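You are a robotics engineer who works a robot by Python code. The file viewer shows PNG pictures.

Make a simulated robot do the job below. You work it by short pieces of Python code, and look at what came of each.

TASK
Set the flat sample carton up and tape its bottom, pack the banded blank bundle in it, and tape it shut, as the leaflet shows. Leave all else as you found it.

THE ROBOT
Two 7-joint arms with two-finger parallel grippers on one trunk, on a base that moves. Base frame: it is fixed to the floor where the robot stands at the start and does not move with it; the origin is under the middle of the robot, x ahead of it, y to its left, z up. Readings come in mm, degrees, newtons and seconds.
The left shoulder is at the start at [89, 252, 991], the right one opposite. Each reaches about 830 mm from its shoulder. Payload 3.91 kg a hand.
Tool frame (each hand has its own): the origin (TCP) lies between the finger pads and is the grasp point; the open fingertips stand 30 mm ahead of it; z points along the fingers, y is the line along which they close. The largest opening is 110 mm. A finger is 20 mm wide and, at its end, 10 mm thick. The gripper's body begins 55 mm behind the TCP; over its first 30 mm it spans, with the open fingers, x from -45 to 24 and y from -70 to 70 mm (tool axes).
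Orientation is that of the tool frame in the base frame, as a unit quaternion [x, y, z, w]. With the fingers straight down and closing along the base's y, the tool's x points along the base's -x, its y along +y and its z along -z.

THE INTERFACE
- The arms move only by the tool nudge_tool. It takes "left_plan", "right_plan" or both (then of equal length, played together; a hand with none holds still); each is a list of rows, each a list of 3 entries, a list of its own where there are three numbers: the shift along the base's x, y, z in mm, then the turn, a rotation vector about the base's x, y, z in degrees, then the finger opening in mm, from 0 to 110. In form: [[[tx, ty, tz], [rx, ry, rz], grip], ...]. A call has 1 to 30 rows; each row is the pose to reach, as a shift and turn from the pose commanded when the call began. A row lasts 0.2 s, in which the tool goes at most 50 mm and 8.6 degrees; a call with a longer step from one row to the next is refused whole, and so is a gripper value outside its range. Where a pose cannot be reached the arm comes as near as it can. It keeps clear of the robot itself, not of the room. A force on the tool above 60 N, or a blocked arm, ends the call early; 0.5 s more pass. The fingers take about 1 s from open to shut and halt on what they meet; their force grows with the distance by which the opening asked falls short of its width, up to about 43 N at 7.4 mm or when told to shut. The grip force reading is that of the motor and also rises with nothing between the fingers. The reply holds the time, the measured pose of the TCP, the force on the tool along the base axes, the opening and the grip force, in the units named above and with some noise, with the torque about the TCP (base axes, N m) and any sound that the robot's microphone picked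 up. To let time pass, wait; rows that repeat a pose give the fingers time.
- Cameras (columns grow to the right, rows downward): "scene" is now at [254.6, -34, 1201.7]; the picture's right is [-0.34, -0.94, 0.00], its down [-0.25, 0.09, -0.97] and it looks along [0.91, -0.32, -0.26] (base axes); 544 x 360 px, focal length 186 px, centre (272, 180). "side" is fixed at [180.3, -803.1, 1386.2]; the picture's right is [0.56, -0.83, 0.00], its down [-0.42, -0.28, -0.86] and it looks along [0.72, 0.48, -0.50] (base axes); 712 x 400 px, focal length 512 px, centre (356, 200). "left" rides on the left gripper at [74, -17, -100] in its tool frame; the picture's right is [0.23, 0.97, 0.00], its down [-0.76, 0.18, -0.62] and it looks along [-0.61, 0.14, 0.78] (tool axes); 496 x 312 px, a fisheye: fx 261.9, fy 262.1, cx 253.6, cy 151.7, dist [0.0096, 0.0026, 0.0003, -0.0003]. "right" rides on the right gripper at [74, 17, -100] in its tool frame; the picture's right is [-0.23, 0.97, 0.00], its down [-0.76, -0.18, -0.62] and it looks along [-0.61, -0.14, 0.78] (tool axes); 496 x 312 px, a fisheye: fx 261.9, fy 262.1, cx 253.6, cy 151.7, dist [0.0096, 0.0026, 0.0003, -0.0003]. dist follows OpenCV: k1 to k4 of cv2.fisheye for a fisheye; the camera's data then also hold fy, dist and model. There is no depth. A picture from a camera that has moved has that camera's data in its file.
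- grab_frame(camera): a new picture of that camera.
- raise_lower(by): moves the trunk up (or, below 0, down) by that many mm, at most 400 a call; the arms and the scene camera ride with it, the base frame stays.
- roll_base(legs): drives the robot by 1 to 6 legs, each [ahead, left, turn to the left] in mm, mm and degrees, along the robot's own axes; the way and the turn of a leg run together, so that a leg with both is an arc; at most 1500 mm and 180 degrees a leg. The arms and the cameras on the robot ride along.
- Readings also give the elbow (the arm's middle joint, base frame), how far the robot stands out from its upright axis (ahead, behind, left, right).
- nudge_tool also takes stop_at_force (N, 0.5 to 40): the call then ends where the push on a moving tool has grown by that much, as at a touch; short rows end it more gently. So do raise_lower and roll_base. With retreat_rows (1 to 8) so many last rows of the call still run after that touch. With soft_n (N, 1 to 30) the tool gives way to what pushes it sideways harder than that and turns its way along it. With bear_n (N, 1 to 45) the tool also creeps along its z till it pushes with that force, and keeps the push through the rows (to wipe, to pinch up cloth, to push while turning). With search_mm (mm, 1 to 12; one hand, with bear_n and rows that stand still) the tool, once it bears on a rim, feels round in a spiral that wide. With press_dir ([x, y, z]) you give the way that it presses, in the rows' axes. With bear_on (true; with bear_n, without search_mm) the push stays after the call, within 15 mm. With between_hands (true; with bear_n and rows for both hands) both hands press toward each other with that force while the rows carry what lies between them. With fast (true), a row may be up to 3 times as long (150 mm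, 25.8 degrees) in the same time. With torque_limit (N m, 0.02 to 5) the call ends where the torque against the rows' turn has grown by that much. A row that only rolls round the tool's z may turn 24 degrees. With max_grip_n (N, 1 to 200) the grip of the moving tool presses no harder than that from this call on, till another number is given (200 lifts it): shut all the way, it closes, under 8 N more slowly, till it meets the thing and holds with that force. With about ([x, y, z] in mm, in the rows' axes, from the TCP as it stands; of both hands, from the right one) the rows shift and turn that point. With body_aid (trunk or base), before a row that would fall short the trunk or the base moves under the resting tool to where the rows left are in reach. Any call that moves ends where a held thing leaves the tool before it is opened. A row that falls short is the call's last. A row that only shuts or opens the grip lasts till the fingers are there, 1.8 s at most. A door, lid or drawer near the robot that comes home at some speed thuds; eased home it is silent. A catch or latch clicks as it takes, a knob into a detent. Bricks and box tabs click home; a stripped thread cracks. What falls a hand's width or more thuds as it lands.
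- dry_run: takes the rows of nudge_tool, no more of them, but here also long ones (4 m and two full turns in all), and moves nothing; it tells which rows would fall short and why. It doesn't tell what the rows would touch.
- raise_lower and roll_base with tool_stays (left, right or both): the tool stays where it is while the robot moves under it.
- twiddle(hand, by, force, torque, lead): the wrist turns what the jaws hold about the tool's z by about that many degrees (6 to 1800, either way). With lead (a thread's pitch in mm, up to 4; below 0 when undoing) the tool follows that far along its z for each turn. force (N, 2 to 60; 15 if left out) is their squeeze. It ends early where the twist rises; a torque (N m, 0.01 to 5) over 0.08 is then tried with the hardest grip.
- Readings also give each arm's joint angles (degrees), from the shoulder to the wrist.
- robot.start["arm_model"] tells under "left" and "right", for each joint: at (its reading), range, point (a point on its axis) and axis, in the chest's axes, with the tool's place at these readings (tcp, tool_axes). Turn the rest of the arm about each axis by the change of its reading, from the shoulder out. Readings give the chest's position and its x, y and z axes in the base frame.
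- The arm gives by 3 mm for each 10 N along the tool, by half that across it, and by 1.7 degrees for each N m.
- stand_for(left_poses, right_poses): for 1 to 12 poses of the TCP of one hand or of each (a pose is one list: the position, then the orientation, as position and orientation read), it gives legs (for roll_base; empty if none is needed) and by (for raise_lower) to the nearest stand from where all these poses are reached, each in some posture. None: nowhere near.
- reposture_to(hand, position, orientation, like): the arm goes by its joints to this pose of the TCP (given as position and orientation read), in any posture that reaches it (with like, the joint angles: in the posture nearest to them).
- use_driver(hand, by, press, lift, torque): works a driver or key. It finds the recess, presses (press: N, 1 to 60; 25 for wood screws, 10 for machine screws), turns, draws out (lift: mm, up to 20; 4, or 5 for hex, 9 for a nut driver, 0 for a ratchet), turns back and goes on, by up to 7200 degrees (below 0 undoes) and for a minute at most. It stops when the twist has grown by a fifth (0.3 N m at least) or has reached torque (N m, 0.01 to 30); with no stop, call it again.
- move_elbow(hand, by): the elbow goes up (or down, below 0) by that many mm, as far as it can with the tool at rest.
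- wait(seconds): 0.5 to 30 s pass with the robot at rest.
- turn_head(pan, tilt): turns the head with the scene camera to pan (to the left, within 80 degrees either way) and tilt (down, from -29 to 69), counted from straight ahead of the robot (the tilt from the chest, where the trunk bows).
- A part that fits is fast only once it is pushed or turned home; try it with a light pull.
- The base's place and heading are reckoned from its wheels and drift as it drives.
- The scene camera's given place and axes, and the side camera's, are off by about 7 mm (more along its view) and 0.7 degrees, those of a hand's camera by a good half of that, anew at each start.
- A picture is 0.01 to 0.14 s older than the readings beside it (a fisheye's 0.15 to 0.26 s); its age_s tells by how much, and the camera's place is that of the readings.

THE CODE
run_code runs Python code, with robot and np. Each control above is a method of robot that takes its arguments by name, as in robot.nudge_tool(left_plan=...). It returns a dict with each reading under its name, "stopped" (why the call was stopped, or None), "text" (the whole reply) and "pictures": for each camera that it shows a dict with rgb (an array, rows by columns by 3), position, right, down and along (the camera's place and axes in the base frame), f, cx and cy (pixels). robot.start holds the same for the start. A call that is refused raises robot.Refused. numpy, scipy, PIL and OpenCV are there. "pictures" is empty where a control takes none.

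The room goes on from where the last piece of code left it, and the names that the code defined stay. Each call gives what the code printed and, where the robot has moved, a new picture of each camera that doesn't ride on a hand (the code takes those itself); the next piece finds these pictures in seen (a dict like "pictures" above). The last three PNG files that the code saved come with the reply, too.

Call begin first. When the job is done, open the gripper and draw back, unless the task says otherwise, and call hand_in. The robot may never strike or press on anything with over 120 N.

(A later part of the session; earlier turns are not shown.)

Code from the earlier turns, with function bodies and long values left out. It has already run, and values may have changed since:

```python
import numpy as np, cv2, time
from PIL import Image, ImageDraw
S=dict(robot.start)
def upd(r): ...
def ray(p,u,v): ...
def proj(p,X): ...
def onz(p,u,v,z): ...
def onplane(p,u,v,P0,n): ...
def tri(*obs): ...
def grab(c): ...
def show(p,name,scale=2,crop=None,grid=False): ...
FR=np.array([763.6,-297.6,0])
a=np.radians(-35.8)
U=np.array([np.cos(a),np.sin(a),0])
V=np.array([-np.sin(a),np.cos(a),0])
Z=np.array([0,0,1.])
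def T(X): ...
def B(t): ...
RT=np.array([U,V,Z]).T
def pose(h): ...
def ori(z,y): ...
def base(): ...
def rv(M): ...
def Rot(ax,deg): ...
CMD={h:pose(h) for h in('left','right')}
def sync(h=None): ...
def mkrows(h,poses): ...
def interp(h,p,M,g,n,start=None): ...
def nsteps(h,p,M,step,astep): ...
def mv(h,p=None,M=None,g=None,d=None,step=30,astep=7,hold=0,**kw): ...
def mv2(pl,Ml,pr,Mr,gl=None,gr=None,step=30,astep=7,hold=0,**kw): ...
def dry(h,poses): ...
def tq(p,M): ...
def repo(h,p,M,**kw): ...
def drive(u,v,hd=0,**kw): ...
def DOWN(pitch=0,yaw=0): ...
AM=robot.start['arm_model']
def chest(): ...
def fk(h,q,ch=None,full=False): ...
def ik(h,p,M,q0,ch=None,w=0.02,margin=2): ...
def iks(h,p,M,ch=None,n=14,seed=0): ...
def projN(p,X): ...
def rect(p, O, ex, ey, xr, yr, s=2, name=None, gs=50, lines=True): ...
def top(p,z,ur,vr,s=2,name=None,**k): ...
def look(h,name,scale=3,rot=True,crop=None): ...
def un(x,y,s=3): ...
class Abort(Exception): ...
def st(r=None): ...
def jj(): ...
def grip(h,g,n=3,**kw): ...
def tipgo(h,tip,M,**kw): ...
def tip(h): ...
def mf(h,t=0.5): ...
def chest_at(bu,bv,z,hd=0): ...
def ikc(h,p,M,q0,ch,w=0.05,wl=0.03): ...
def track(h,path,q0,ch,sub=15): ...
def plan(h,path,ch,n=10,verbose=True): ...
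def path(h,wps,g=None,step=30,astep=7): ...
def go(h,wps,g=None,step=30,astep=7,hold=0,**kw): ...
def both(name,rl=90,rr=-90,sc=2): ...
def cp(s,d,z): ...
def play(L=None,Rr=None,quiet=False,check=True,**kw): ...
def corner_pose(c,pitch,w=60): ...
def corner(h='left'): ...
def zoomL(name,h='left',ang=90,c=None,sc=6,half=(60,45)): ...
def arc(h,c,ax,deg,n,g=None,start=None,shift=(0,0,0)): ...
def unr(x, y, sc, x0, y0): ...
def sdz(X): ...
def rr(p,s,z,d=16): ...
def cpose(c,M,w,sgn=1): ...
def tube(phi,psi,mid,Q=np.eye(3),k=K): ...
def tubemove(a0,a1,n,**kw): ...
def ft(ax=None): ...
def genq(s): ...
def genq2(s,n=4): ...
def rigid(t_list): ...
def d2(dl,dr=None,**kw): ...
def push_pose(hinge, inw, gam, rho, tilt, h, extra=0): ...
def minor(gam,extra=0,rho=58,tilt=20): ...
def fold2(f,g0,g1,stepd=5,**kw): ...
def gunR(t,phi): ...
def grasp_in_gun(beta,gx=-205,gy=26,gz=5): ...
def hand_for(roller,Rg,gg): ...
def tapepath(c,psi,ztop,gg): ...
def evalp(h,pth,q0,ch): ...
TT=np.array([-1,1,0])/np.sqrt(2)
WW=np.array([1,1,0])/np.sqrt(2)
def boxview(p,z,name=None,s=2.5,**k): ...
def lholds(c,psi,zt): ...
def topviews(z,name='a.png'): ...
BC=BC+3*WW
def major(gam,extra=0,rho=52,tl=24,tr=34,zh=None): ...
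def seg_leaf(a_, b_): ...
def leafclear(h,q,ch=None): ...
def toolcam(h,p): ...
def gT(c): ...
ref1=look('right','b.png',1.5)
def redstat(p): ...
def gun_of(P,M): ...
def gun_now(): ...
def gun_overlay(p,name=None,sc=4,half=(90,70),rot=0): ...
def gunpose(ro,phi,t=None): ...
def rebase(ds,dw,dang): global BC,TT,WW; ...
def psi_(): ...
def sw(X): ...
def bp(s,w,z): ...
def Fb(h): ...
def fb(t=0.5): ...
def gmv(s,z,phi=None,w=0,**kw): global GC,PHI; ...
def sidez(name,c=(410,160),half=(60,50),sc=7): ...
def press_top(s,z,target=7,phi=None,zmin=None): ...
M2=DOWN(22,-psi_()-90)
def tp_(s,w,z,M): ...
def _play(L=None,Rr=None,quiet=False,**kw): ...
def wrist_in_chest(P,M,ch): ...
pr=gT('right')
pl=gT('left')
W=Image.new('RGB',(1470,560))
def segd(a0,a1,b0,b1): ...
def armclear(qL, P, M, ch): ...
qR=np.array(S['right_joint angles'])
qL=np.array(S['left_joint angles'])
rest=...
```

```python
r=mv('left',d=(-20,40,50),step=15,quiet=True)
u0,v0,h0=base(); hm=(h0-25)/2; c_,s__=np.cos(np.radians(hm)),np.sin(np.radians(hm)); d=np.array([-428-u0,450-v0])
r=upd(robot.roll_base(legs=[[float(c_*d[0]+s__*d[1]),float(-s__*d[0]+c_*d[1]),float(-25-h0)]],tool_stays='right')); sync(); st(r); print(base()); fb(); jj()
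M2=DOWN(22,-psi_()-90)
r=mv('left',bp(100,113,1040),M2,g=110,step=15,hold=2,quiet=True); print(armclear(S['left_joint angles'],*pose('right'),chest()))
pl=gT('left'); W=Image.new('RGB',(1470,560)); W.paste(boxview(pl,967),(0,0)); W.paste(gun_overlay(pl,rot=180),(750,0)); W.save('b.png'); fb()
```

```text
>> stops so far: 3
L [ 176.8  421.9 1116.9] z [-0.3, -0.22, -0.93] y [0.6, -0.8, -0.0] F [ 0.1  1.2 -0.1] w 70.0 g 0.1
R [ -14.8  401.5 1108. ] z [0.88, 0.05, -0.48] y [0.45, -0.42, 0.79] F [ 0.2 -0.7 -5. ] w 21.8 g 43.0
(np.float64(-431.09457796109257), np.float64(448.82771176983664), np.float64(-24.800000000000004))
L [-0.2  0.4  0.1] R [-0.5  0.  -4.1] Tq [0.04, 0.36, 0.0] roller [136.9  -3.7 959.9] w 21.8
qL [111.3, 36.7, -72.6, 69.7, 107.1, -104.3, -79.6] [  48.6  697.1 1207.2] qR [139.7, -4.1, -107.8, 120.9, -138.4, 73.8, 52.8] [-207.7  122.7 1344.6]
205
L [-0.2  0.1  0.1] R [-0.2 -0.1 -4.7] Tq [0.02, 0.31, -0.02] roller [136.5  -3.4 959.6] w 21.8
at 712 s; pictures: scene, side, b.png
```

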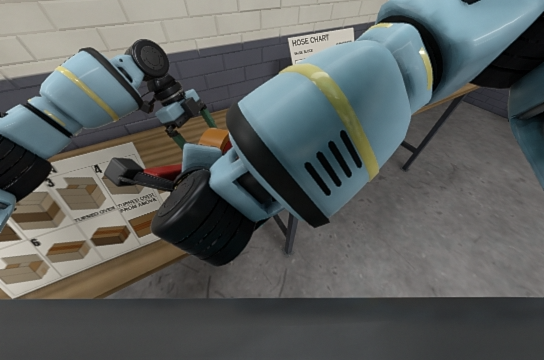

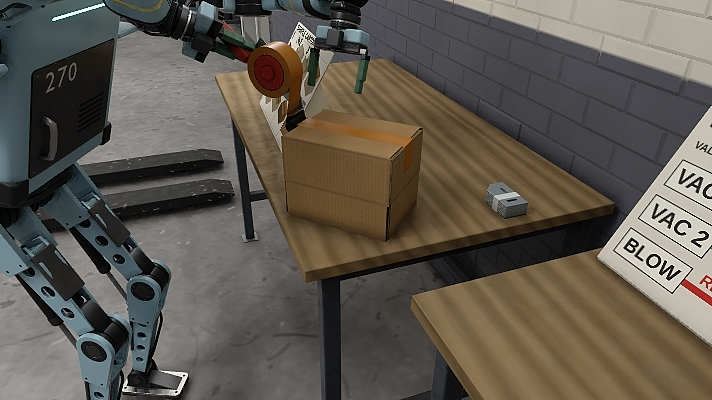

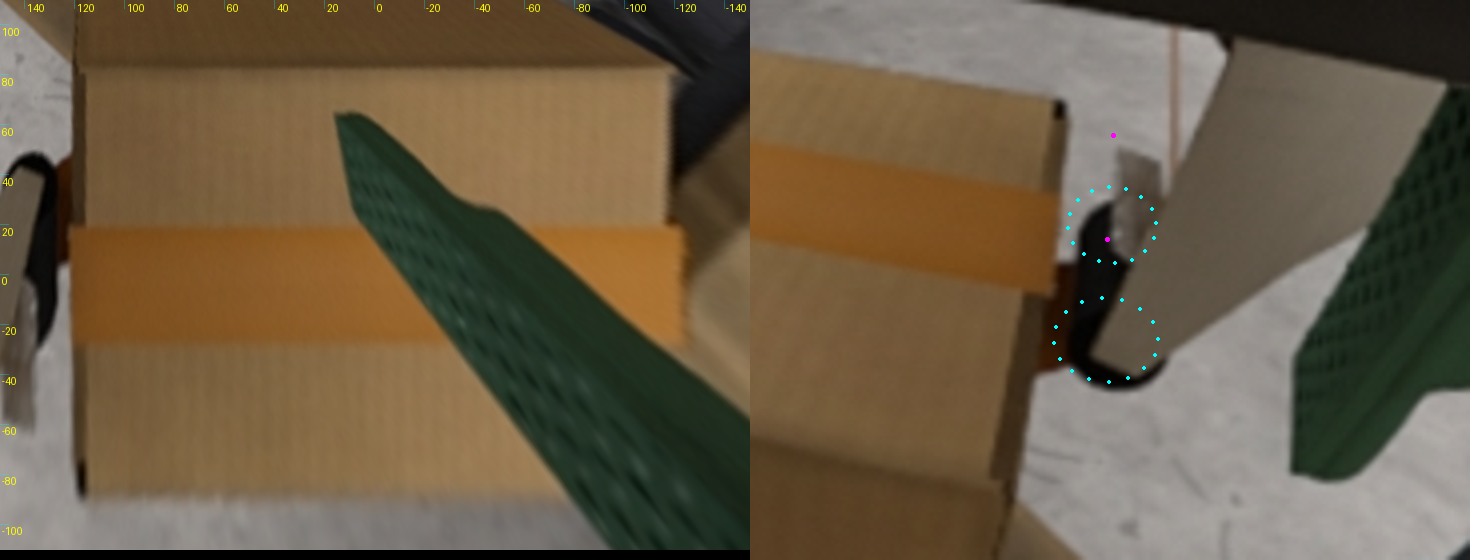

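```python
rebase(0,-3.5,0); sync()
r=go('left',[tp_(55,66,995,M2)],g=70,step=12,quiet=True); print(armclear(S['left_joint angles'],*pose('right'),chest()))
r=tipgo('left',bp(55,66,977),M2,step=4,quiet=True)
r=tipgo('left',bp(55,66,965),M2,step=1.5,quiet=True,check=False); fb()
ro_,Rg_=gun_of(*CMD['right']); q=sw(ro_); GC=(q[0],q[1],q[2],38)
for zz in (953,946,938,930):
    r=gmv(135,zz,38,w=-1,step=1.5,stop_at_force=7); print(zz,end=' '); fb()
    if r['stopped']: break
show(gT('left'),'a.png',4,(60,60,260,220))
```

```text
BC [187.4 220.2   0. ] psi 42.76
158
L [ 0.8  0.8 13. ] R [ 0.4  0.3 -4. ] Tq [0.02, 0.32, 0.01] roller [138.6   0.2 959.3] w 21.8
953 L [ 1.   0.5 12.2] R [-0.2 -0.1 -3.6] Tq [0.03, 0.3, 0.02] roller [136.3  -1.2 953.1] w 21.8
946 L [ 1.   0.7 11.9] R [ 0.   0.  -3.9] Tq [-0.02, 0.31, -0.04] roller [136.6  -1.6 944.8] w 21.8
938 L [ 0.4  0.7 11.8] R [ 0.1  0.3 -4. ] Tq [0.02, 0.32, -0.01] roller [137.9  -1.8 937.4] w 21.8
930 L [ 0.9  0.6 12. ] R [ 0.2  0.  -4.6] Tq [0.01, 0.35, 0.03] roller [135.7  -0.9 928.8] w 21.8
at 725 s; pictures: scene, side, a.png
```

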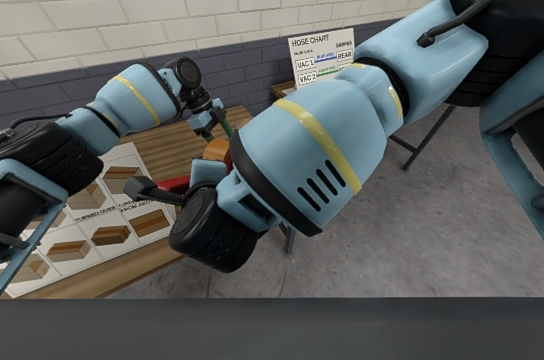

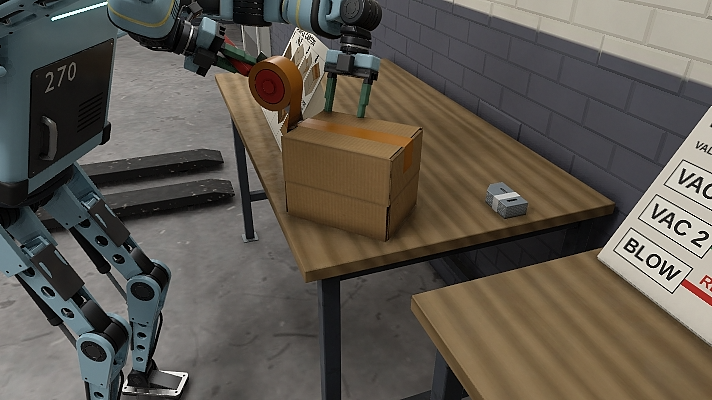

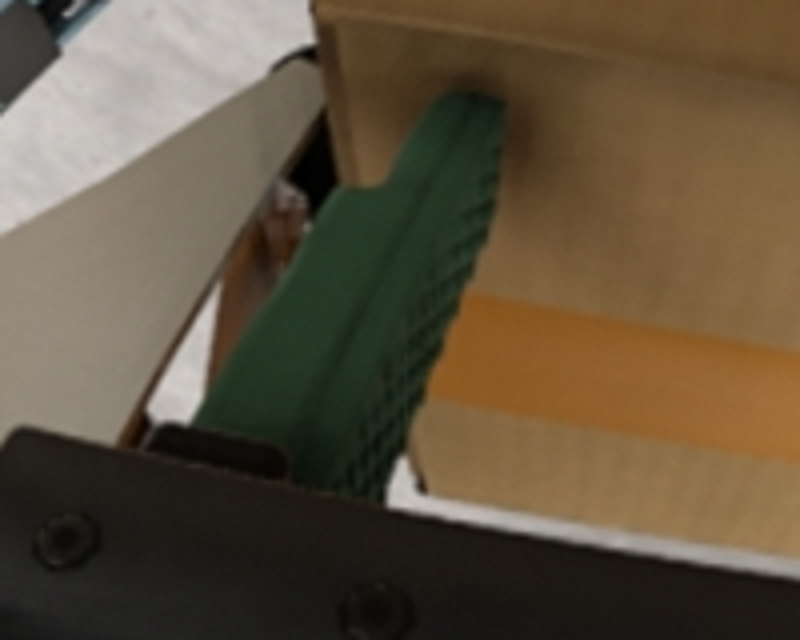

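```python
gmv(135,940,38,w=-1,step=2)
for s in (132,130,128,126,124):
    gmv(s,940,38,w=-1,step=1); print(s,end=' '); fb()
    if Fb('right')[0]>3: break
for zz in (934,928):
    r=gmv(s,zz,38,w=-1,step=1.5,stop_at_force=7); print(zz,end=' '); fb()
    if r['stopped']: break
```

```text
132 L [ 1.   0.5 11.8] R [ 0.3  0.  -3.8] Tq [-0.01, 0.28, -0.01] roller [132.7  -1.1 939.1] w 21.8
130 L [-0.2  0.4 11.3] R [ 0.8 -0.2 -4.5] Tq [0.14, 0.51, 0.05] roller [130.5  -0.2 942. ] w 21.8
128 L [-3.   1.2 13.2] R [ 2.3 -0.3 -3.4] Tq [0.07, 0.63, 0.04] roller [131.3  -0.6 939. ] w 21.8
  >> heard: rip
126 L [-3.7  1.1 12.7] R [ 4.7 -0.6 -2.9] Tq [0.03, 0.77, 0.03] roller [130.6  -0.9 938.5] w 21.8
934 L [-3.4  1.  12.2] R [ 4.8 -0.2 -3. ] Tq [-0.04, 0.8, 0.05] roller [131.3  -0.1 932.4] w 21.8
  >> heard: rip
928 L [-3.6  0.9 13.1] R [ 4.3 -0.3 -2.4] Tq [-0.04, 0.73, 0.09] roller [131.3   0.4 926.1] w 21.8
at 735 s; pictures: scene, side
```

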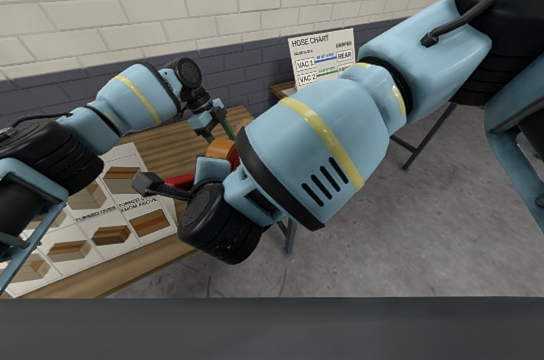

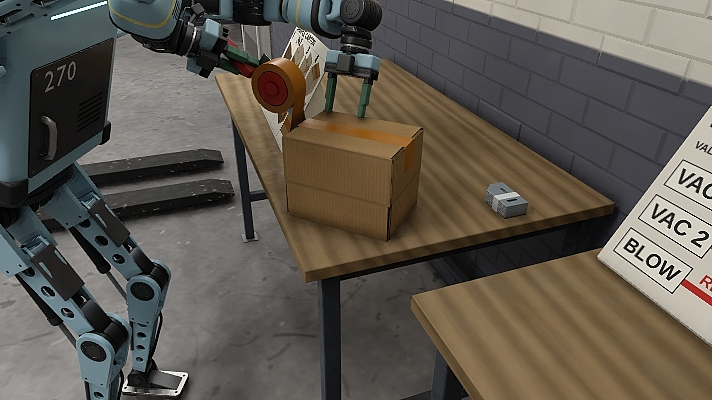

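```python
for zz in (916,904):
    r=gmv(126,zz,38,w=-1,step=1.5,stop_at_force=7); print(zz,end=' '); fb()
    if r['stopped']: raise Abort('stop')
for phi in (44,49,53,57):
    r=gmv(127,904,phi,w=-1,astep=1,stop_at_force=9); print(phi,end=' '); fb()
    if r['stopped'] or Fb('right')[0]>8: break
show(gT('left'),'a.png',4,(60,20,260,200))
```

```text
916 L [-2.9  0.9 12.8] R [ 3.8 -0.6 -2.9] Tq [0.03, 0.69, 0.08] roller [130.6  -0.1 913.8] w 21.8
904 L [-2.9  1.1 12.8] R [ 3.7 -0.1 -3.2] Tq [0.03, 0.66, 0.06] roller [130.1  -0.5 901.7] w 21.8
44 L [-2.9  0.5 13.4] R [ 3.3  0.3 -3.7] Tq [0.05, 0.72, 0.06] roller [131.   -1.4 902.5] w 21.8
  heard : snap
  >> heard: snap
49 L [-2.9  0.7 13.1] R [ 3.1 -0.2 -4.4] Tq [0.05, 0.73, -0.01] roller [130.2  -0.4 901.9] w 21.8
53 L [-5.   0.7 12.7] R [ 9.1 -0.2  0.2] Tq [0.05, 0.88, -0.01] roller [134.1  -1.2 903.2] w 21.8
at 745 s; pictures: scene, side, a.png
```

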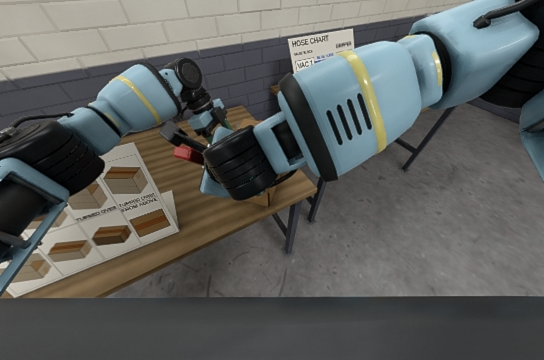

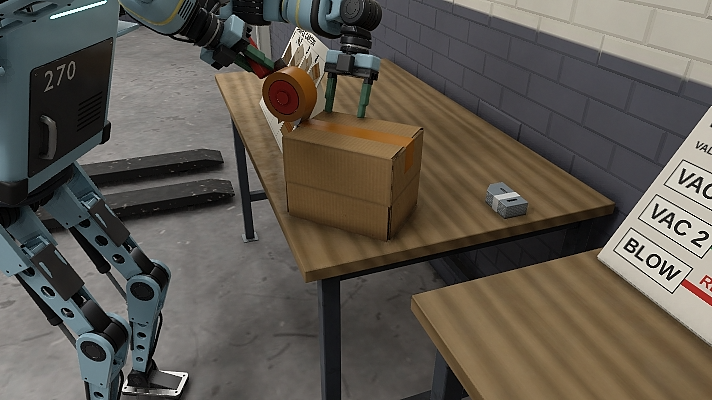

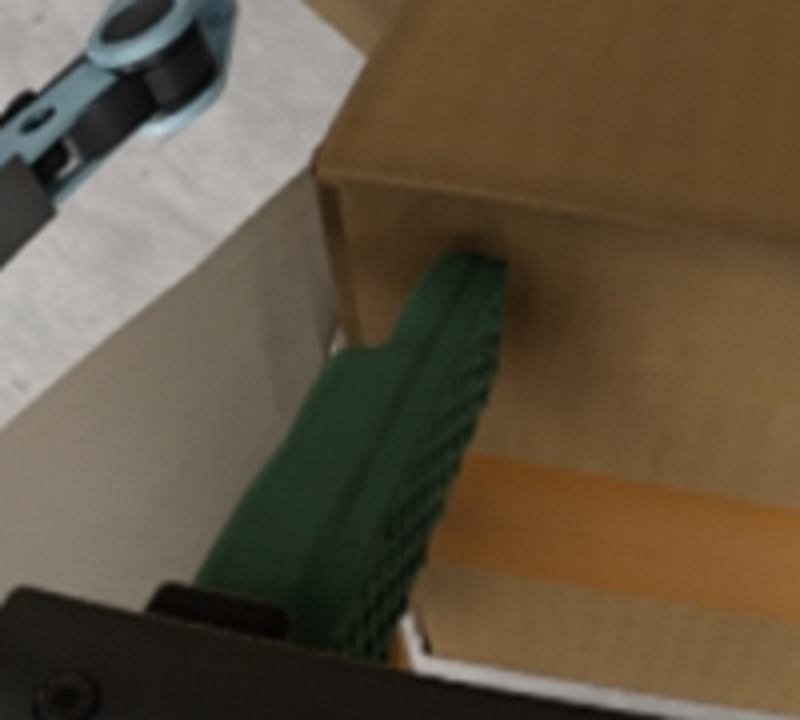

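```python
gmv(150,906,55,w=-1,step=4); fb()
gmv(160,940,65,w=-20,step=8,astep=4); fb()
r=mv('left',d=(0,0,25),step=5,quiet=True,check=False)
r=mv('left',bp(120,150,1080),M2,step=15,quiet=True)
r=go('right',[gunpose(bp(160,-40,1030),75),gunpose(bp(0,-170,1050),85)],step=20,astep=5,quiet=True); fb(); jj()
s_=gT('scene'); show(s_,'a.png',6,(170,110,350,260))
```

```text
L [-1.1  0.5 13.1] R [ 0.1  0.4 -3.9] Tq [-0.03, 0.26, -0.01] roller [149.9  -1.8 906.3] w 21.8
L [-0.8  0.8 13.2] R [ 0.2  0.1 -4. ] Tq [0.03, 0.21, 0.0] roller [158.8 -19.6 939.3] w 21.8
L [ 0.4  0.1 -0.3] R [-0.3 -0.3 -4.1] Tq [0.04, 0.13, -0.01] roller [  -1.4 -168.6 1047.5] w 21.8
qL [108.3, 35.7, -73.6, 66.2, 103.9, -97.7, -74.6] [  51.1  690.2 1189.7] qR [130.4, 30.8, -88.0, 69.7, -61.2, 70.7, -33.1] [-299.2  -51.8 1293.6]
at 759 s; pictures: scene, side, a.png
```

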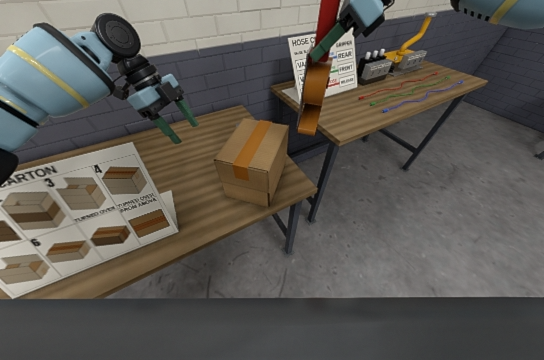

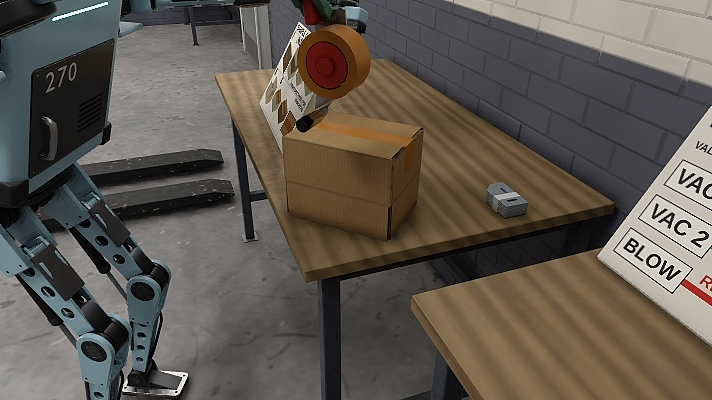

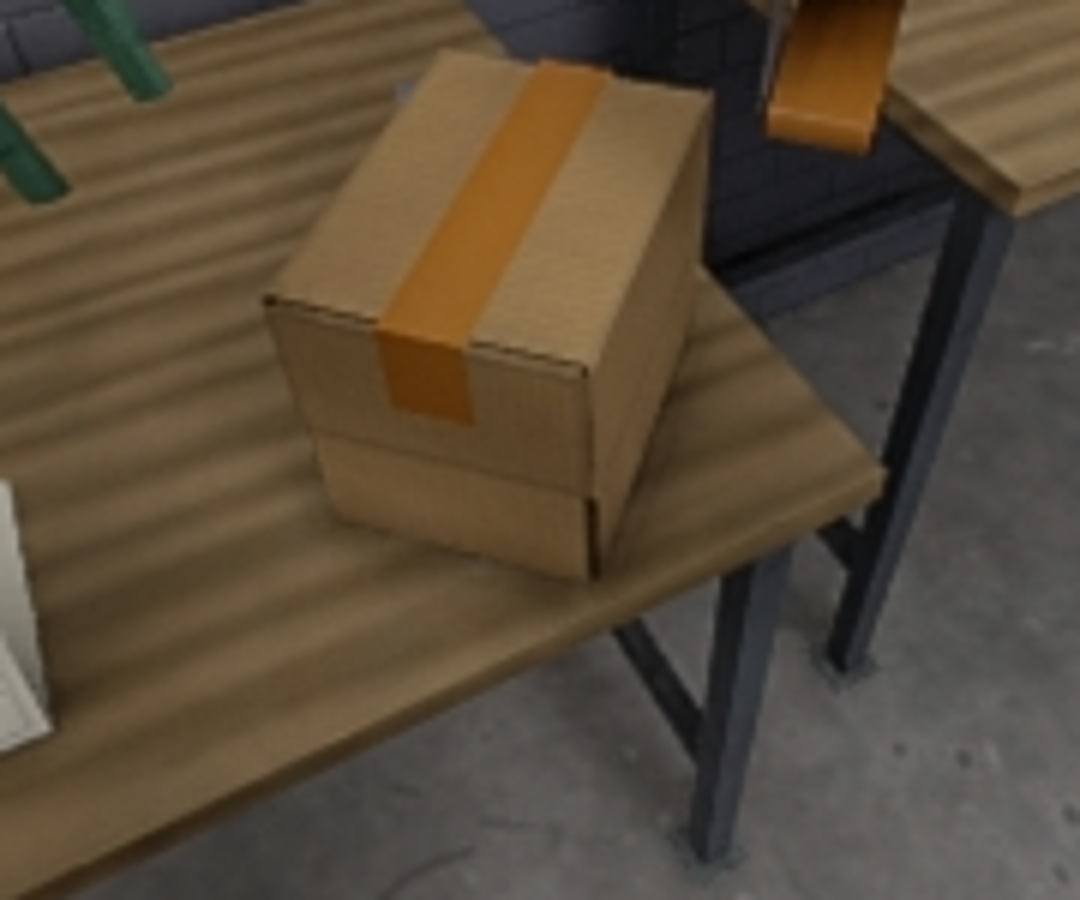

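```python
r=mv('left',d=(-80,60,70),quiet=True)
u0,v0,h0=base()
r=upd(robot.roll_base(legs=[[-300.,0,0],[0,0,float(2-h0)]])); sync(); st(r); print(base()); jj()
qa=np.array(S['right_joint angles'])
def joint_walk(h,qb,n=4,show_=True):
    qa=np.array(S[h+'_joint angles']); qb=np.array(qb,float); steps=[]
    for t in np.linspace(0,1,n+1)[1:]:
        q=qa+(qb-qa)*t; P,M=fk(h,q); U_,_,Vt=np.linalg.svd(M); M=U_@Vt; steps.append((P,M,q))
        if show_: print(round(t,2),P,gun_of(P,M)[0])
    return steps
def run_walk(h,steps):
    for P,M,q in steps:
        Pb,Qb=tq(P,M); r=upd(robot.reposture_to(hand=h,position=Pb,orientation=Qb,like=q.tolist())); sync(h)
        if r['stopped'] or 'leant' in r['text']: st(r); raise Abort('walk')
    print(S[h+'_joint angles'])
steps=joint_walk('right',[110.3, 32.6, -77.7, 117.5, 54.3, -83.9, 68.3],5)
```

```text
>> stops so far: 3
L [-215.5  843.9 1150.6] z [-0.1, -0.36, -0.93] y [0.96, -0.27, 0.0] F [-0.7 -0.2 -0.1] w 70.0 g 0.1
R [ -75.7  476.2 1247.1] z [0.24, 0.59, -0.77] y [0.96, -0.27, 0.09] F [-0.  -0.6 -4.2] w 21.8 g 43.0
(np.float64(-698.3324641259837), np.float64(569.258613942496), np.float64(2.0999999999999943))
qL [111.2, 50.0, -68.5, 91.1, 111.7, -102.2, -60.3] [-435.3 1070.6 1209.8] qR [130.0, 30.8, -88.1, 69.8, -61.3, 70.5, -33.1] [-354.8  184.5 1298.5]
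0.2 [-106.   578.2 1307.1] [-164.7  716.7 1174.7]
0.4 [-108.1  605.2 1358.5] [-171.2  794.8 1372.4]
0.6 [ -85.7  590.1 1338.6] [ -58.3  749.1 1457.4]
0.8 [ -93.8  562.5 1241.7] [  55.5  659.7 1333.3]
1.0 [-171.9  517.1 1127.5] [  24.9  545.1 1103.3]
at 764 s; pictures: scene, side
```

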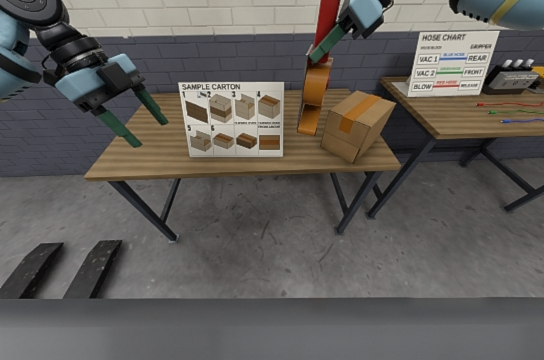

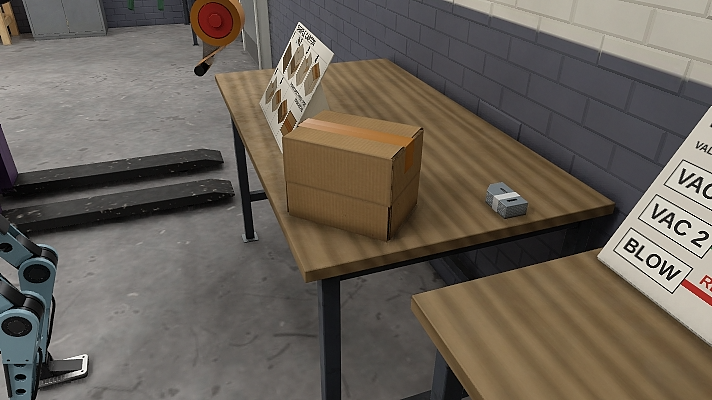

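```python
r=mv('left',(-300,1080,1120),DOWN(20,-50),quiet=True)
run_walk('right',steps); fb()
r=mv('right',(-150,300,1130),DOWN(50.5,15),step=20,quiet=True)
s_=gT('scene'); top(s_,780,(-100,850),(-100,1550),0.95,'a.png',gs=100); print(redstat(gT('right')))
```

```text
[108.7, 32.7, -76.9, 117.4, 53.9, -84.0, 67.9]
L [-0.3 -0.2  0.2] R [ 0.3 -0.2 -3.6] Tq [0.31, 0.07, 0.05] roller [ 339.5  128.1 1103.3] w 21.8
([144, 226, 108, 246, 112, 267], [149, 149])
at 778 s; pictures: scene, side, a.png
```

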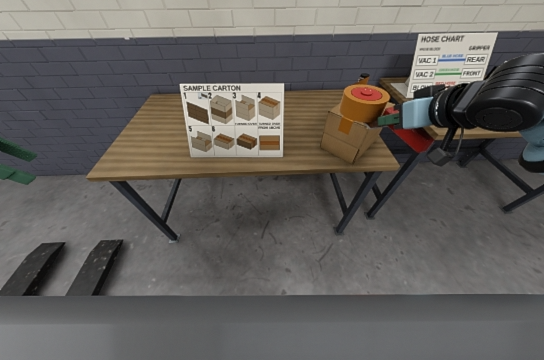

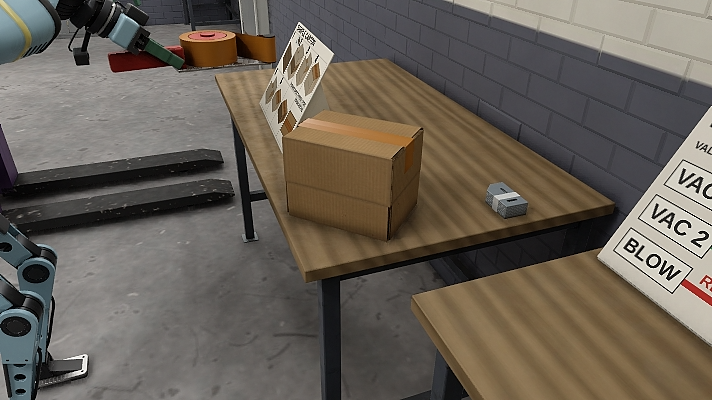

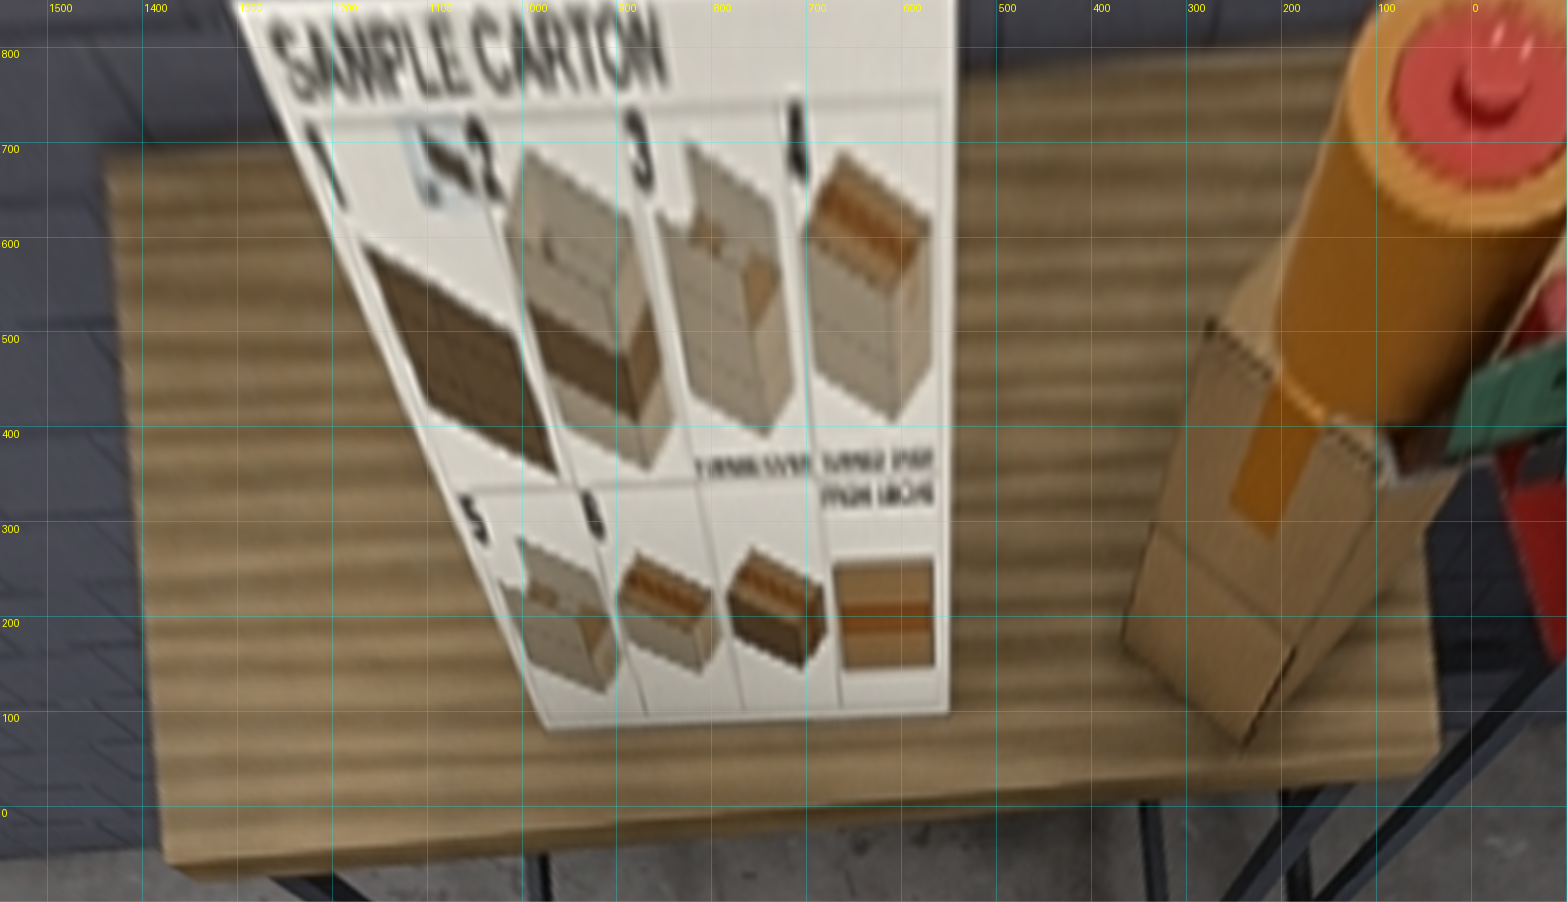

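```python
def reframe(du,dv,dang):
    global FR,a,U,V,RT,BC,TT,WW
    bcB=B(BC); ttB=RT@TT; wwB=RT@WW
    FR=FR+du*U+dv*V; a=a+np.radians(dang); U=np.array([np.cos(a),np.sin(a),0]); V=np.array([-np.sin(a),np.cos(a),0]); RT=np.array([U,V,Z]).T
    BC=T(bcB); TT=RT.T@ttB; WW=RT.T@wwB; sync(); print('base',np.array(base()),'BC',BC,'psi',round(psi_(),1))
reframe(52,28,4.5)
r=drive(-700,1180,0); r=drive(-430,1190,0); st(); jj()
Ms=DOWN(50.5,15)
r=go('right',[((100,1120,1000),Ms),((130,1130,850),Ms)],step=20,quiet=True); jj(); print(leafclear('right',S['right_joint angles']))
```

```text
base [-705.6  598.5   -2.4] BC [150.1 180.9   0. ] psi 47.3
base [-712.6 1164.2    0.6] None
base [-436.5 1189.1    0.4] None
L [ -21.2 1686.5 1118.8] z [0.21, -0.27, -0.94] y [0.79, 0.62, 0.0] F [-0.5 -1.3 -0.6] w 70.0 g 0.0
R [ 106.6  902.8 1128.8] z [0.75, 0.18, -0.64] y [-0.23, 0.97, -0.0] F [ 1.1 -0.5 -3.8] w 21.8 g 42.5
qL [99.7, 88.1, -63.5, 101.0, 105.4, -90.7, -37.1] [-356.5 1771.5 1206.6] qR [100.4, 67.8, -70.4, 122.4, 58.4, -63.9, 46.1] [-237.   639.7 1187.3]
qL [99.8, 88.1, -63.4, 101.0, 105.4, -90.8, -37.0] [-355.5 1774.  1209.9] qR [76.1, 27.6, -87.7, 97.7, 9.8, -59.5, 75.3] [-132.2  812.1 1031.6]
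194
at 791 s; pictures: scene, side
```

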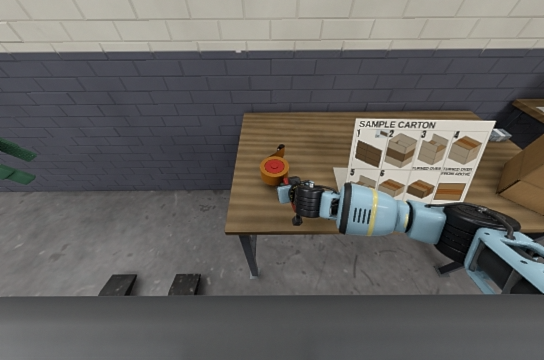

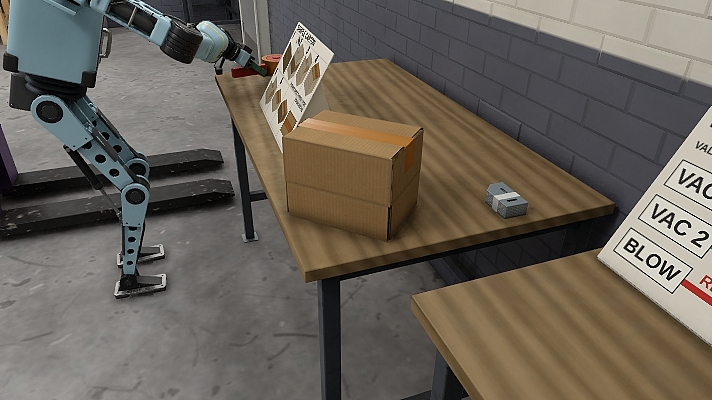

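```python
r=mv('right',(130,1130,826),step=6,quiet=True)
for zz in (818,815,813,811,809):
    r=mv('right',(130,1130,zz),step=1.5,quiet=True); f=mf('right'); print(zz,f,pose('right')[0][2].round(1))
    if f[2]>-1: break
r=grip('right',56,quiet=True)
r=go('right',[(CMD['right'][0]+[-10,-3,70],Ms),((20,1000,1100),DOWN(25,15))],step=15,quiet=True)
r=mv('left',(-40,1500,1120),DOWN(20,-30),quiet=True)
r=drive(-560,1150,0); r=drive(-560,200,0); st(); jj()
s_=gT('scene'); top(s_,780,(-60,500),(-60,640),1.5,'a.png',gs=50)
```

```text
818 [-0.2  0.3 -4.2] 817.0
815 [ 0.4 -0.1 -3.3] 814.8
813 [ 0.6  0.2 -2.8] 814.2
811 [ 0.6 -0.6  2.1] 812.9
base [-558.3 1151.     0.2] None
base [-569.7  219.     0.3] None
L [-174.3  522.3 1119.5] z [0.29, -0.17, -0.94] y [0.51, 0.86, 0.0] F [ 0.6 -0.6 -0.2] w 70.0 g 0.1
R [-116.3   21.8 1100.4] z [0.41, 0.11, -0.9] y [-0.26, 0.97, 0.0] F [-0.5  0.2 -0.8] w 56.1 g 0.1
qL [103.4, 75.6, -63.3, 130.2, 94.2, -88.6, 24.5] [-418.2  780.5 1201.9] qR [104.3, 51.1, -70.1, 126.8, 75.0, -91.7, 58.0] [-291.6 -279.6 1192.8]
at 817 s; pictures: scene, side, a.png
```

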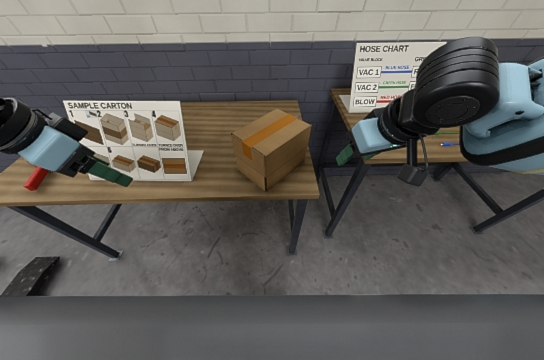

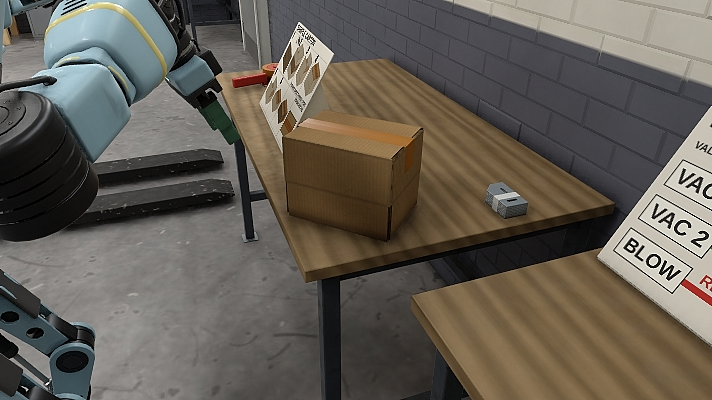

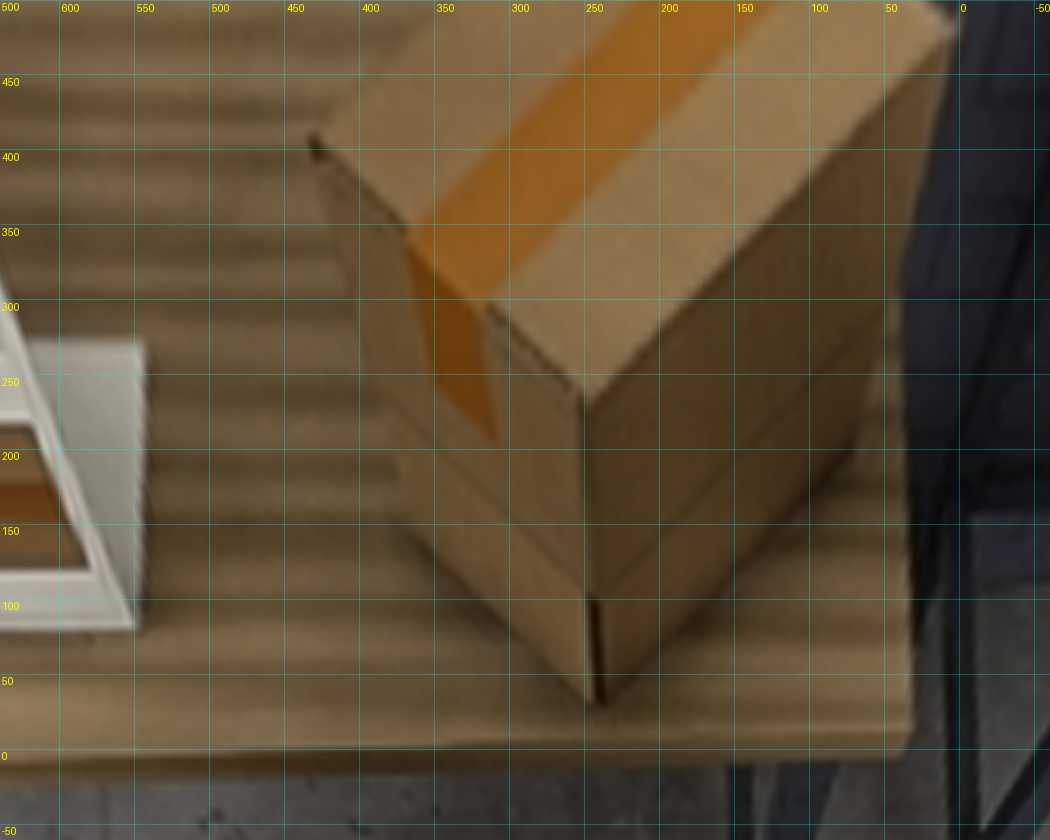

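```python
ps=gT('scene'); show(ps,'a.png',2.5); pd=gT('side'); show(pd,'b.png',2)
```

```text
at 817 s; pictures: a.png, b.png
```

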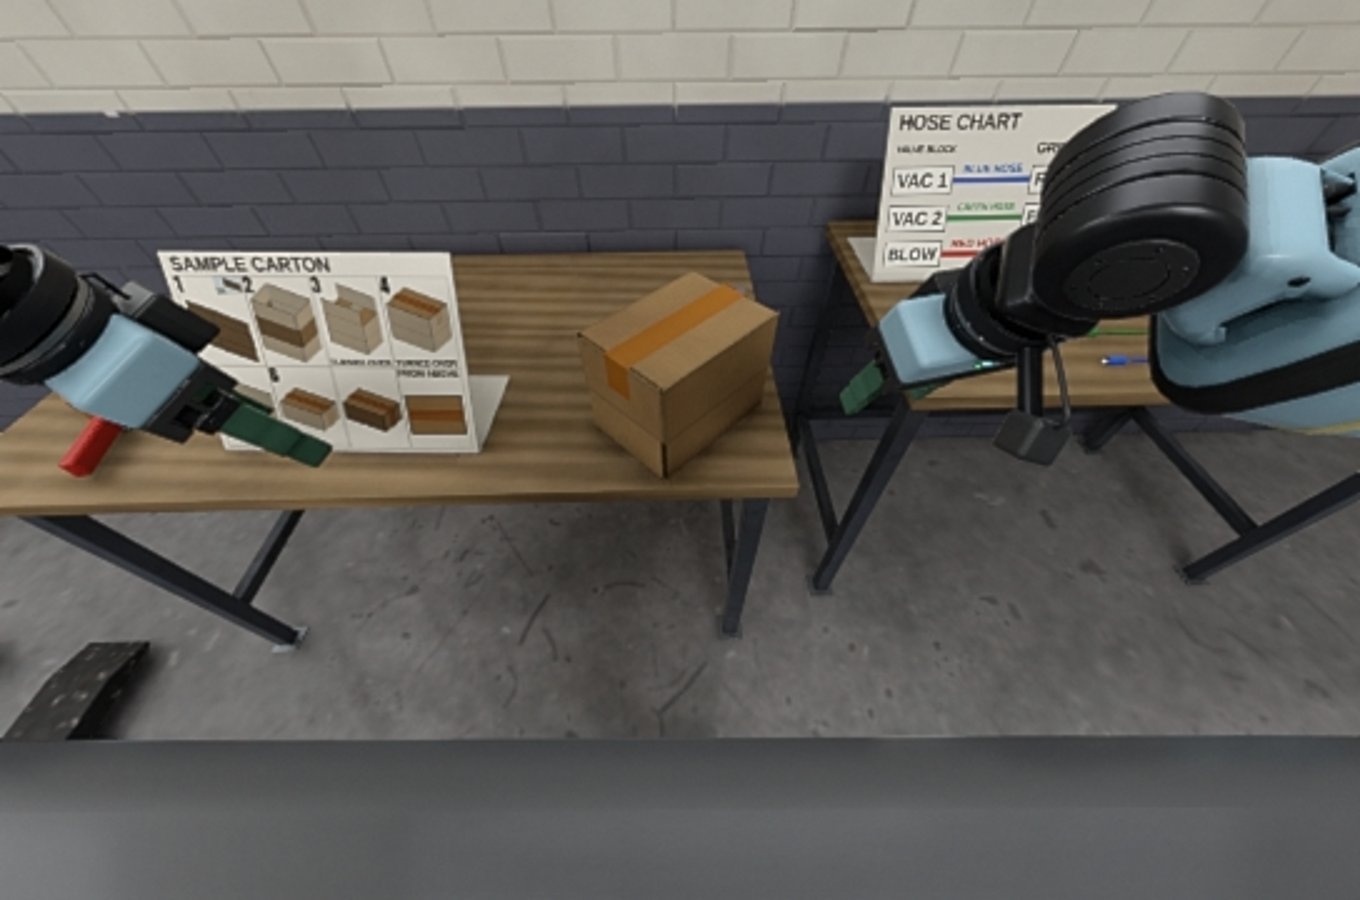

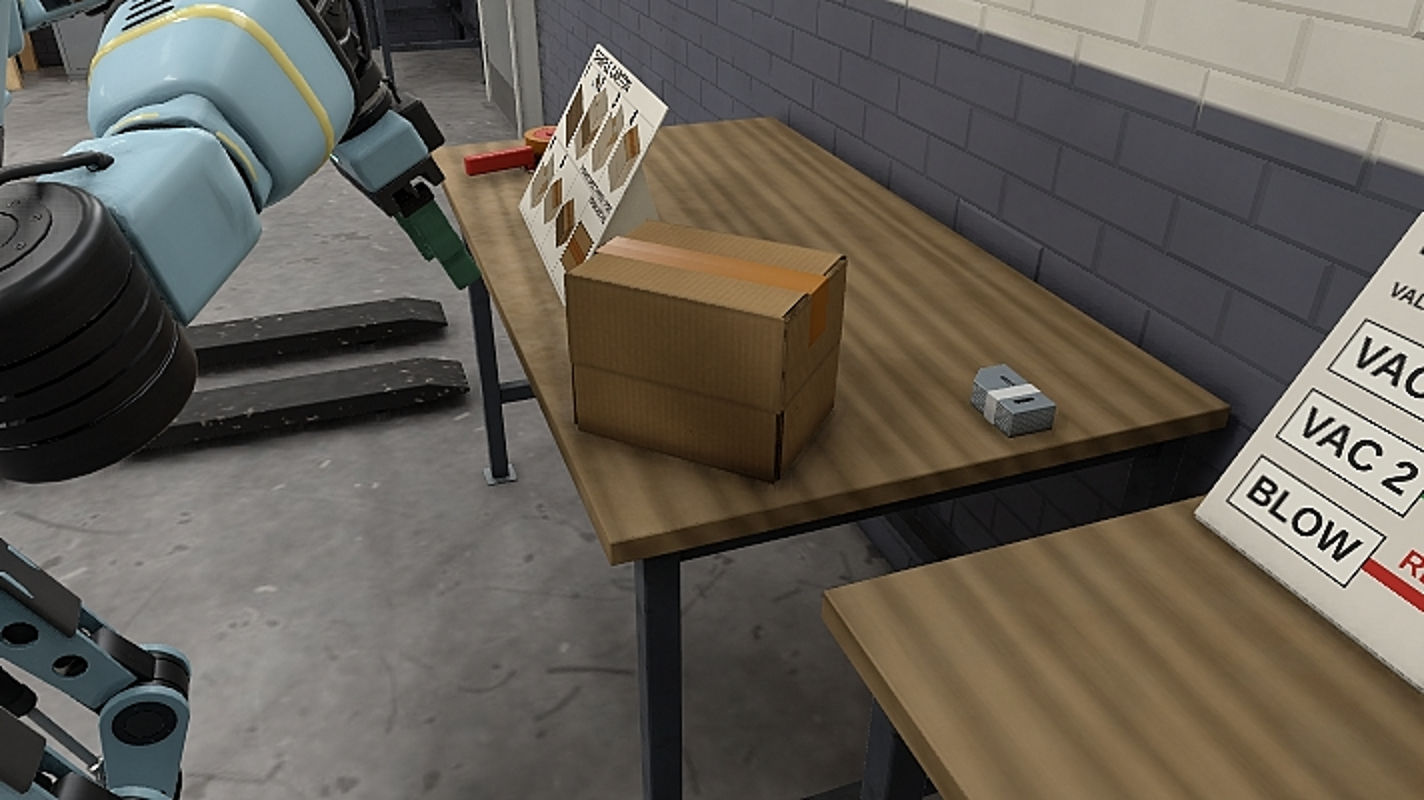

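```python
reframe(5,25,0)
print(np.array(AM['left']['range']).tolist(), np.array(AM['right']['range']).tolist()); jj(); st()
def boxR(psi,th):
    # columns e_f,e_l,Z of the squeeze frame: yaw so that e_l is the long axis, then tip by th about it
    return Rot(Z,90-psi)@Rot([0,1,0],th)
def sq(C,Q,half,al=30):
    al=np.radians(al); out=[]
    for sg in(1,-1):
        z=np.array([np.cos(al),-sg*np.sin(al),0]); x=np.array([np.sin(al),sg*np.cos(al),0]); M=np.array([x,np.cross(z,x),z]).T
        edge=np.array([0,sg*half,0]); p=edge+10*x-30*z
        out.append((np.array(C,float)+Q@p,Q@M))
    return out
print(boxR(47,0)[:,1])
C0=np.array([160,185,918.])-40*boxR(47,0)[:,0]
def P1(C0,C1,psi1=90):
    return [sq(C0,boxR(47,0),150),sq(C0,boxR(47,0),121),sq(C0+[0,0,70],boxR(47,0),121),sq([C1[0],C1[1],990],boxR(psi1,0),121),sq([C1[0],C1[1],990],boxR(psi1,45),121),sq([C1[0],C1[1],990],boxR(psi1,90),121),sq([C1[0],C1[1],906],boxR(psi1,90),121)]
pp=P1(C0,[170,200])
import time; t0=time.time()
for bu,bv,hd,z in [(-450,100,15,1100),(-430,50,25,1100),(-450,100,15,1200)]:
    ch=chest_at(bu,bv,z,hd); print('==',bu,bv,hd,z)
    for i,h in enumerate(('left','right')): plan(h,[x[i] for x in pp],ch,n=8)
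print(time.time()-t0)
```

```text
base [-574.7  194.     0.3] BC [145.1 155.9   0. ] psi 47.3
[[-66.0, 170.0], [-23.0, 147.0], [-147.0, 147.0], [2.0, 144.0], [-164.0, 164.0], [-115.0, 115.0], [-172.0, 172.0]] [[-66.0, 170.0], [-23.0, 147.0], [-147.0, 147.0], [2.0, 144.0], [-164.0, 164.0], [-115.0, 115.0], [-172.0, 172.0]]
qL [103.4, 75.6, -63.3, 130.2, 94.2, -88.6, 24.5] [-423.2  755.5 1201.9] qR [104.3, 51.1, -70.1, 126.8, 75.0, -91.7, 58.0] [-296.6 -304.6 1192.8]
L [-179.3  497.3 1119.5] z [0.29, -0.17, -0.94] y [0.51, 0.86, 0.0] F [ 0.6 -0.6 -0.2] w 70.0 g 0.1
R [-121.3   -3.2 1100.4] z [0.41, 0.11, -0.9] y [-0.26, 0.97, 0.0] F [-0.5  0.2 -0.8] w 56.1 g 0.1
[-0.7  0.7  0. ]
== -450 100 15 1100
left err 0.2 margin 15
    [ 31   2 -44 128 -55 -55 -47] [16.  0.] [-414.  364.  757.]
    [ 35   0 -47 123 -57 -57 -45] [21.  0.] [-389.  355.  761.]
    [ 45  -2 -48 129 -49 -69 -54] [15.  0.] [-335.  355.  774.]
    [ 85  40 -61 103  24 -14 -49] [20.  0.] [-270.  609.  947.]
    [111  36 -72  92  84 -51 -64] [41.  0.] [-215.  603. 1055.]
    [123  10 -74  38 108 -95 -73] [20.  0.] [-131.  476. 1115.]
    [115  12 -75  42 106 -88 -75] [27.  0.] [-134.  486. 1069.]
right err 0.2 margin 13
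    [100  58 -90  82  18  37 -32] [57.  0.] [ -61. -331. 1020.]
    [ 98  58 -89  88  20  32 -35] [56.  0.] [ -64. -334. 1016.]
    [108  61 -92  93  17  28 -25] [51.  0.] [ -66. -346. 1052.]
    [ 70  54 -53 130 -15 -50 -16] [14.  0.] [-100. -332.  939.]
    [ 92  52 -50 122  53 -71 -26] [13.  0.] [ -50. -311. 1004.]
    [104  41 -50  89  92 -93 -30] [22.  0.] [  -8. -249. 1035.]
    [ 95  42 -52  91  88 -85 -33] [30.  0.] [ -23. -261.  996.]
== -430 50 25 1100
left err 17.9 margin 2
    [ 34   5 -45 127 -45 -51 -50] [17.  0.] [-430.  335.  759.]
    [ 37   1 -47 122 -47 -51 -49] [22.  0.] [-409.  321.  762.]
    [ 46  -1 -49 128 -39 -64 -57] [16.  0.] [-356.  330.  776.]
    [ 99  35 -77  93  22  -2 -39] [25.  0.] [-293.  576.  992.]
    [ 155   12 -145   81   23   23   37] [2. 0.] [-235.  479. 1257.]
    [ 131   -9 -131   11  -16   95   85] [ 7. 18.] [-146.  377. 1135.]
    [ 123   -9 -125   11  -25   90   83] [ 9. 11.] [-142.  377. 1092.]
right err 0.1 margin 4
    [ 50  59 -27  97 -29  28   1] [47.  0.] [ -58. -363.  930.]
    [ 50  59 -29 102 -31  23   2] [42.  0.] [ -59. -363.  929.]
    [ 60  67 -35 107 -32  19  13] [37.  0.] [ -43. -377.  976.]
    [ 64  59 -51 139 -20 -63 -12] [5. 0.] [ -30. -345.  944.]
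    [ 84  57 -41 132  48 -79 -17] [4. 0.] [  13. -319.  992.]
    [ 95  49 -40 102  90 -94 -18] [21.  0.] [  44. -272. 1015.]
    [ 85  52 -42 104  85 -85 -22] [30.  0.] [  26. -289.  982.]
== -450 100 15 1200
left err 10.7 margin 9
    [ 67  24 -96 111 -46 -90   6] [25.  0.] [-277.  518.  973.]
    [ 68  19 -95 106 -45 -89   6] [26.  0.] [-262.  496.  971.]
    [ 71  20 -90 115 -39 -92  -4] [23.  0.] [-250.  504.  988.]
    [ 91  37 -97  88 -80 -21  66] [34.  0.] [-259.  597. 1096.]
    [ 126   27 -128   83  -39   12   80] [19.  0.] [-211.  559. 1257.]
    [ 113   -1 -122   15  -29   85   87] [13.  2.] [-139.  410. 1191.]
    [ 104   -3 -122   11  -30   80   82] [ 9. 11.] [-142.  400. 1142.]
right err 0.1 margin 25
    [ 62  39 -48  59 -23  49 -17] [57.  0.] [-101. -267. 1002.]
    [ 59  40 -48  67 -23  44 -17] [63.  0.] [-110. -275.  996.]
    [ 64  47 -50  77 -24  37  -8] [67.  0.] [-104. -302. 1027.]
    [ 43  43 -44 116 -31 -35 -15] [28.  0.] [-168. -307.  966.]
    [ 69  49 -51 115  41 -60 -30] [25.  0.] [ -94. -309. 1050.]
    [ 82  37 -46  84  82 -88 -38] [27.  0.] [ -44. -239. 1078.]
    [ 74  36 -48  81  79 -80 -44] [35.  0.] [ -60. -240. 1044.]
29.802884817123413
at 817 s; pictures: none, as the robot has not moved
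```

```python
drive(-465,130,12)
BC=np.array([160.,185,0])
mv2([-30,330,1090],DOWN(20,-30),[80,20,1100],DOWN(10,50))
pl,pr=topviews(969)
both('b.png',180,180,1.5); jj()
```

```text
base [-467.2  125.3   11.9] None
  >> stops so far: 3
L [ -32.2  326.9 1089.1] z [0.29, -0.17, -0.94] y [0.5, 0.87, -0.0] F [0.1 0.4 0.4] w 70.0 g 0.0
R [  77.8   17.7 1100.8] z [0.11, 0.13, -0.98] y [-0.76, 0.65, 0.0] F [-0.4 -0.6 -0.3] w 56.1 g 0.1
qL [103.2, 37.6, -71.0, 115.0, 80.9, -89.5, 33.6] [-236.5  615.7 1183. ] qR [106.0, 44.7, -71.0, 101.7, 88.0, -97.3, 18.2] [ -77.8 -268.3 1196.9]
at 822 s; pictures: scene, side, a.png, b.png
```

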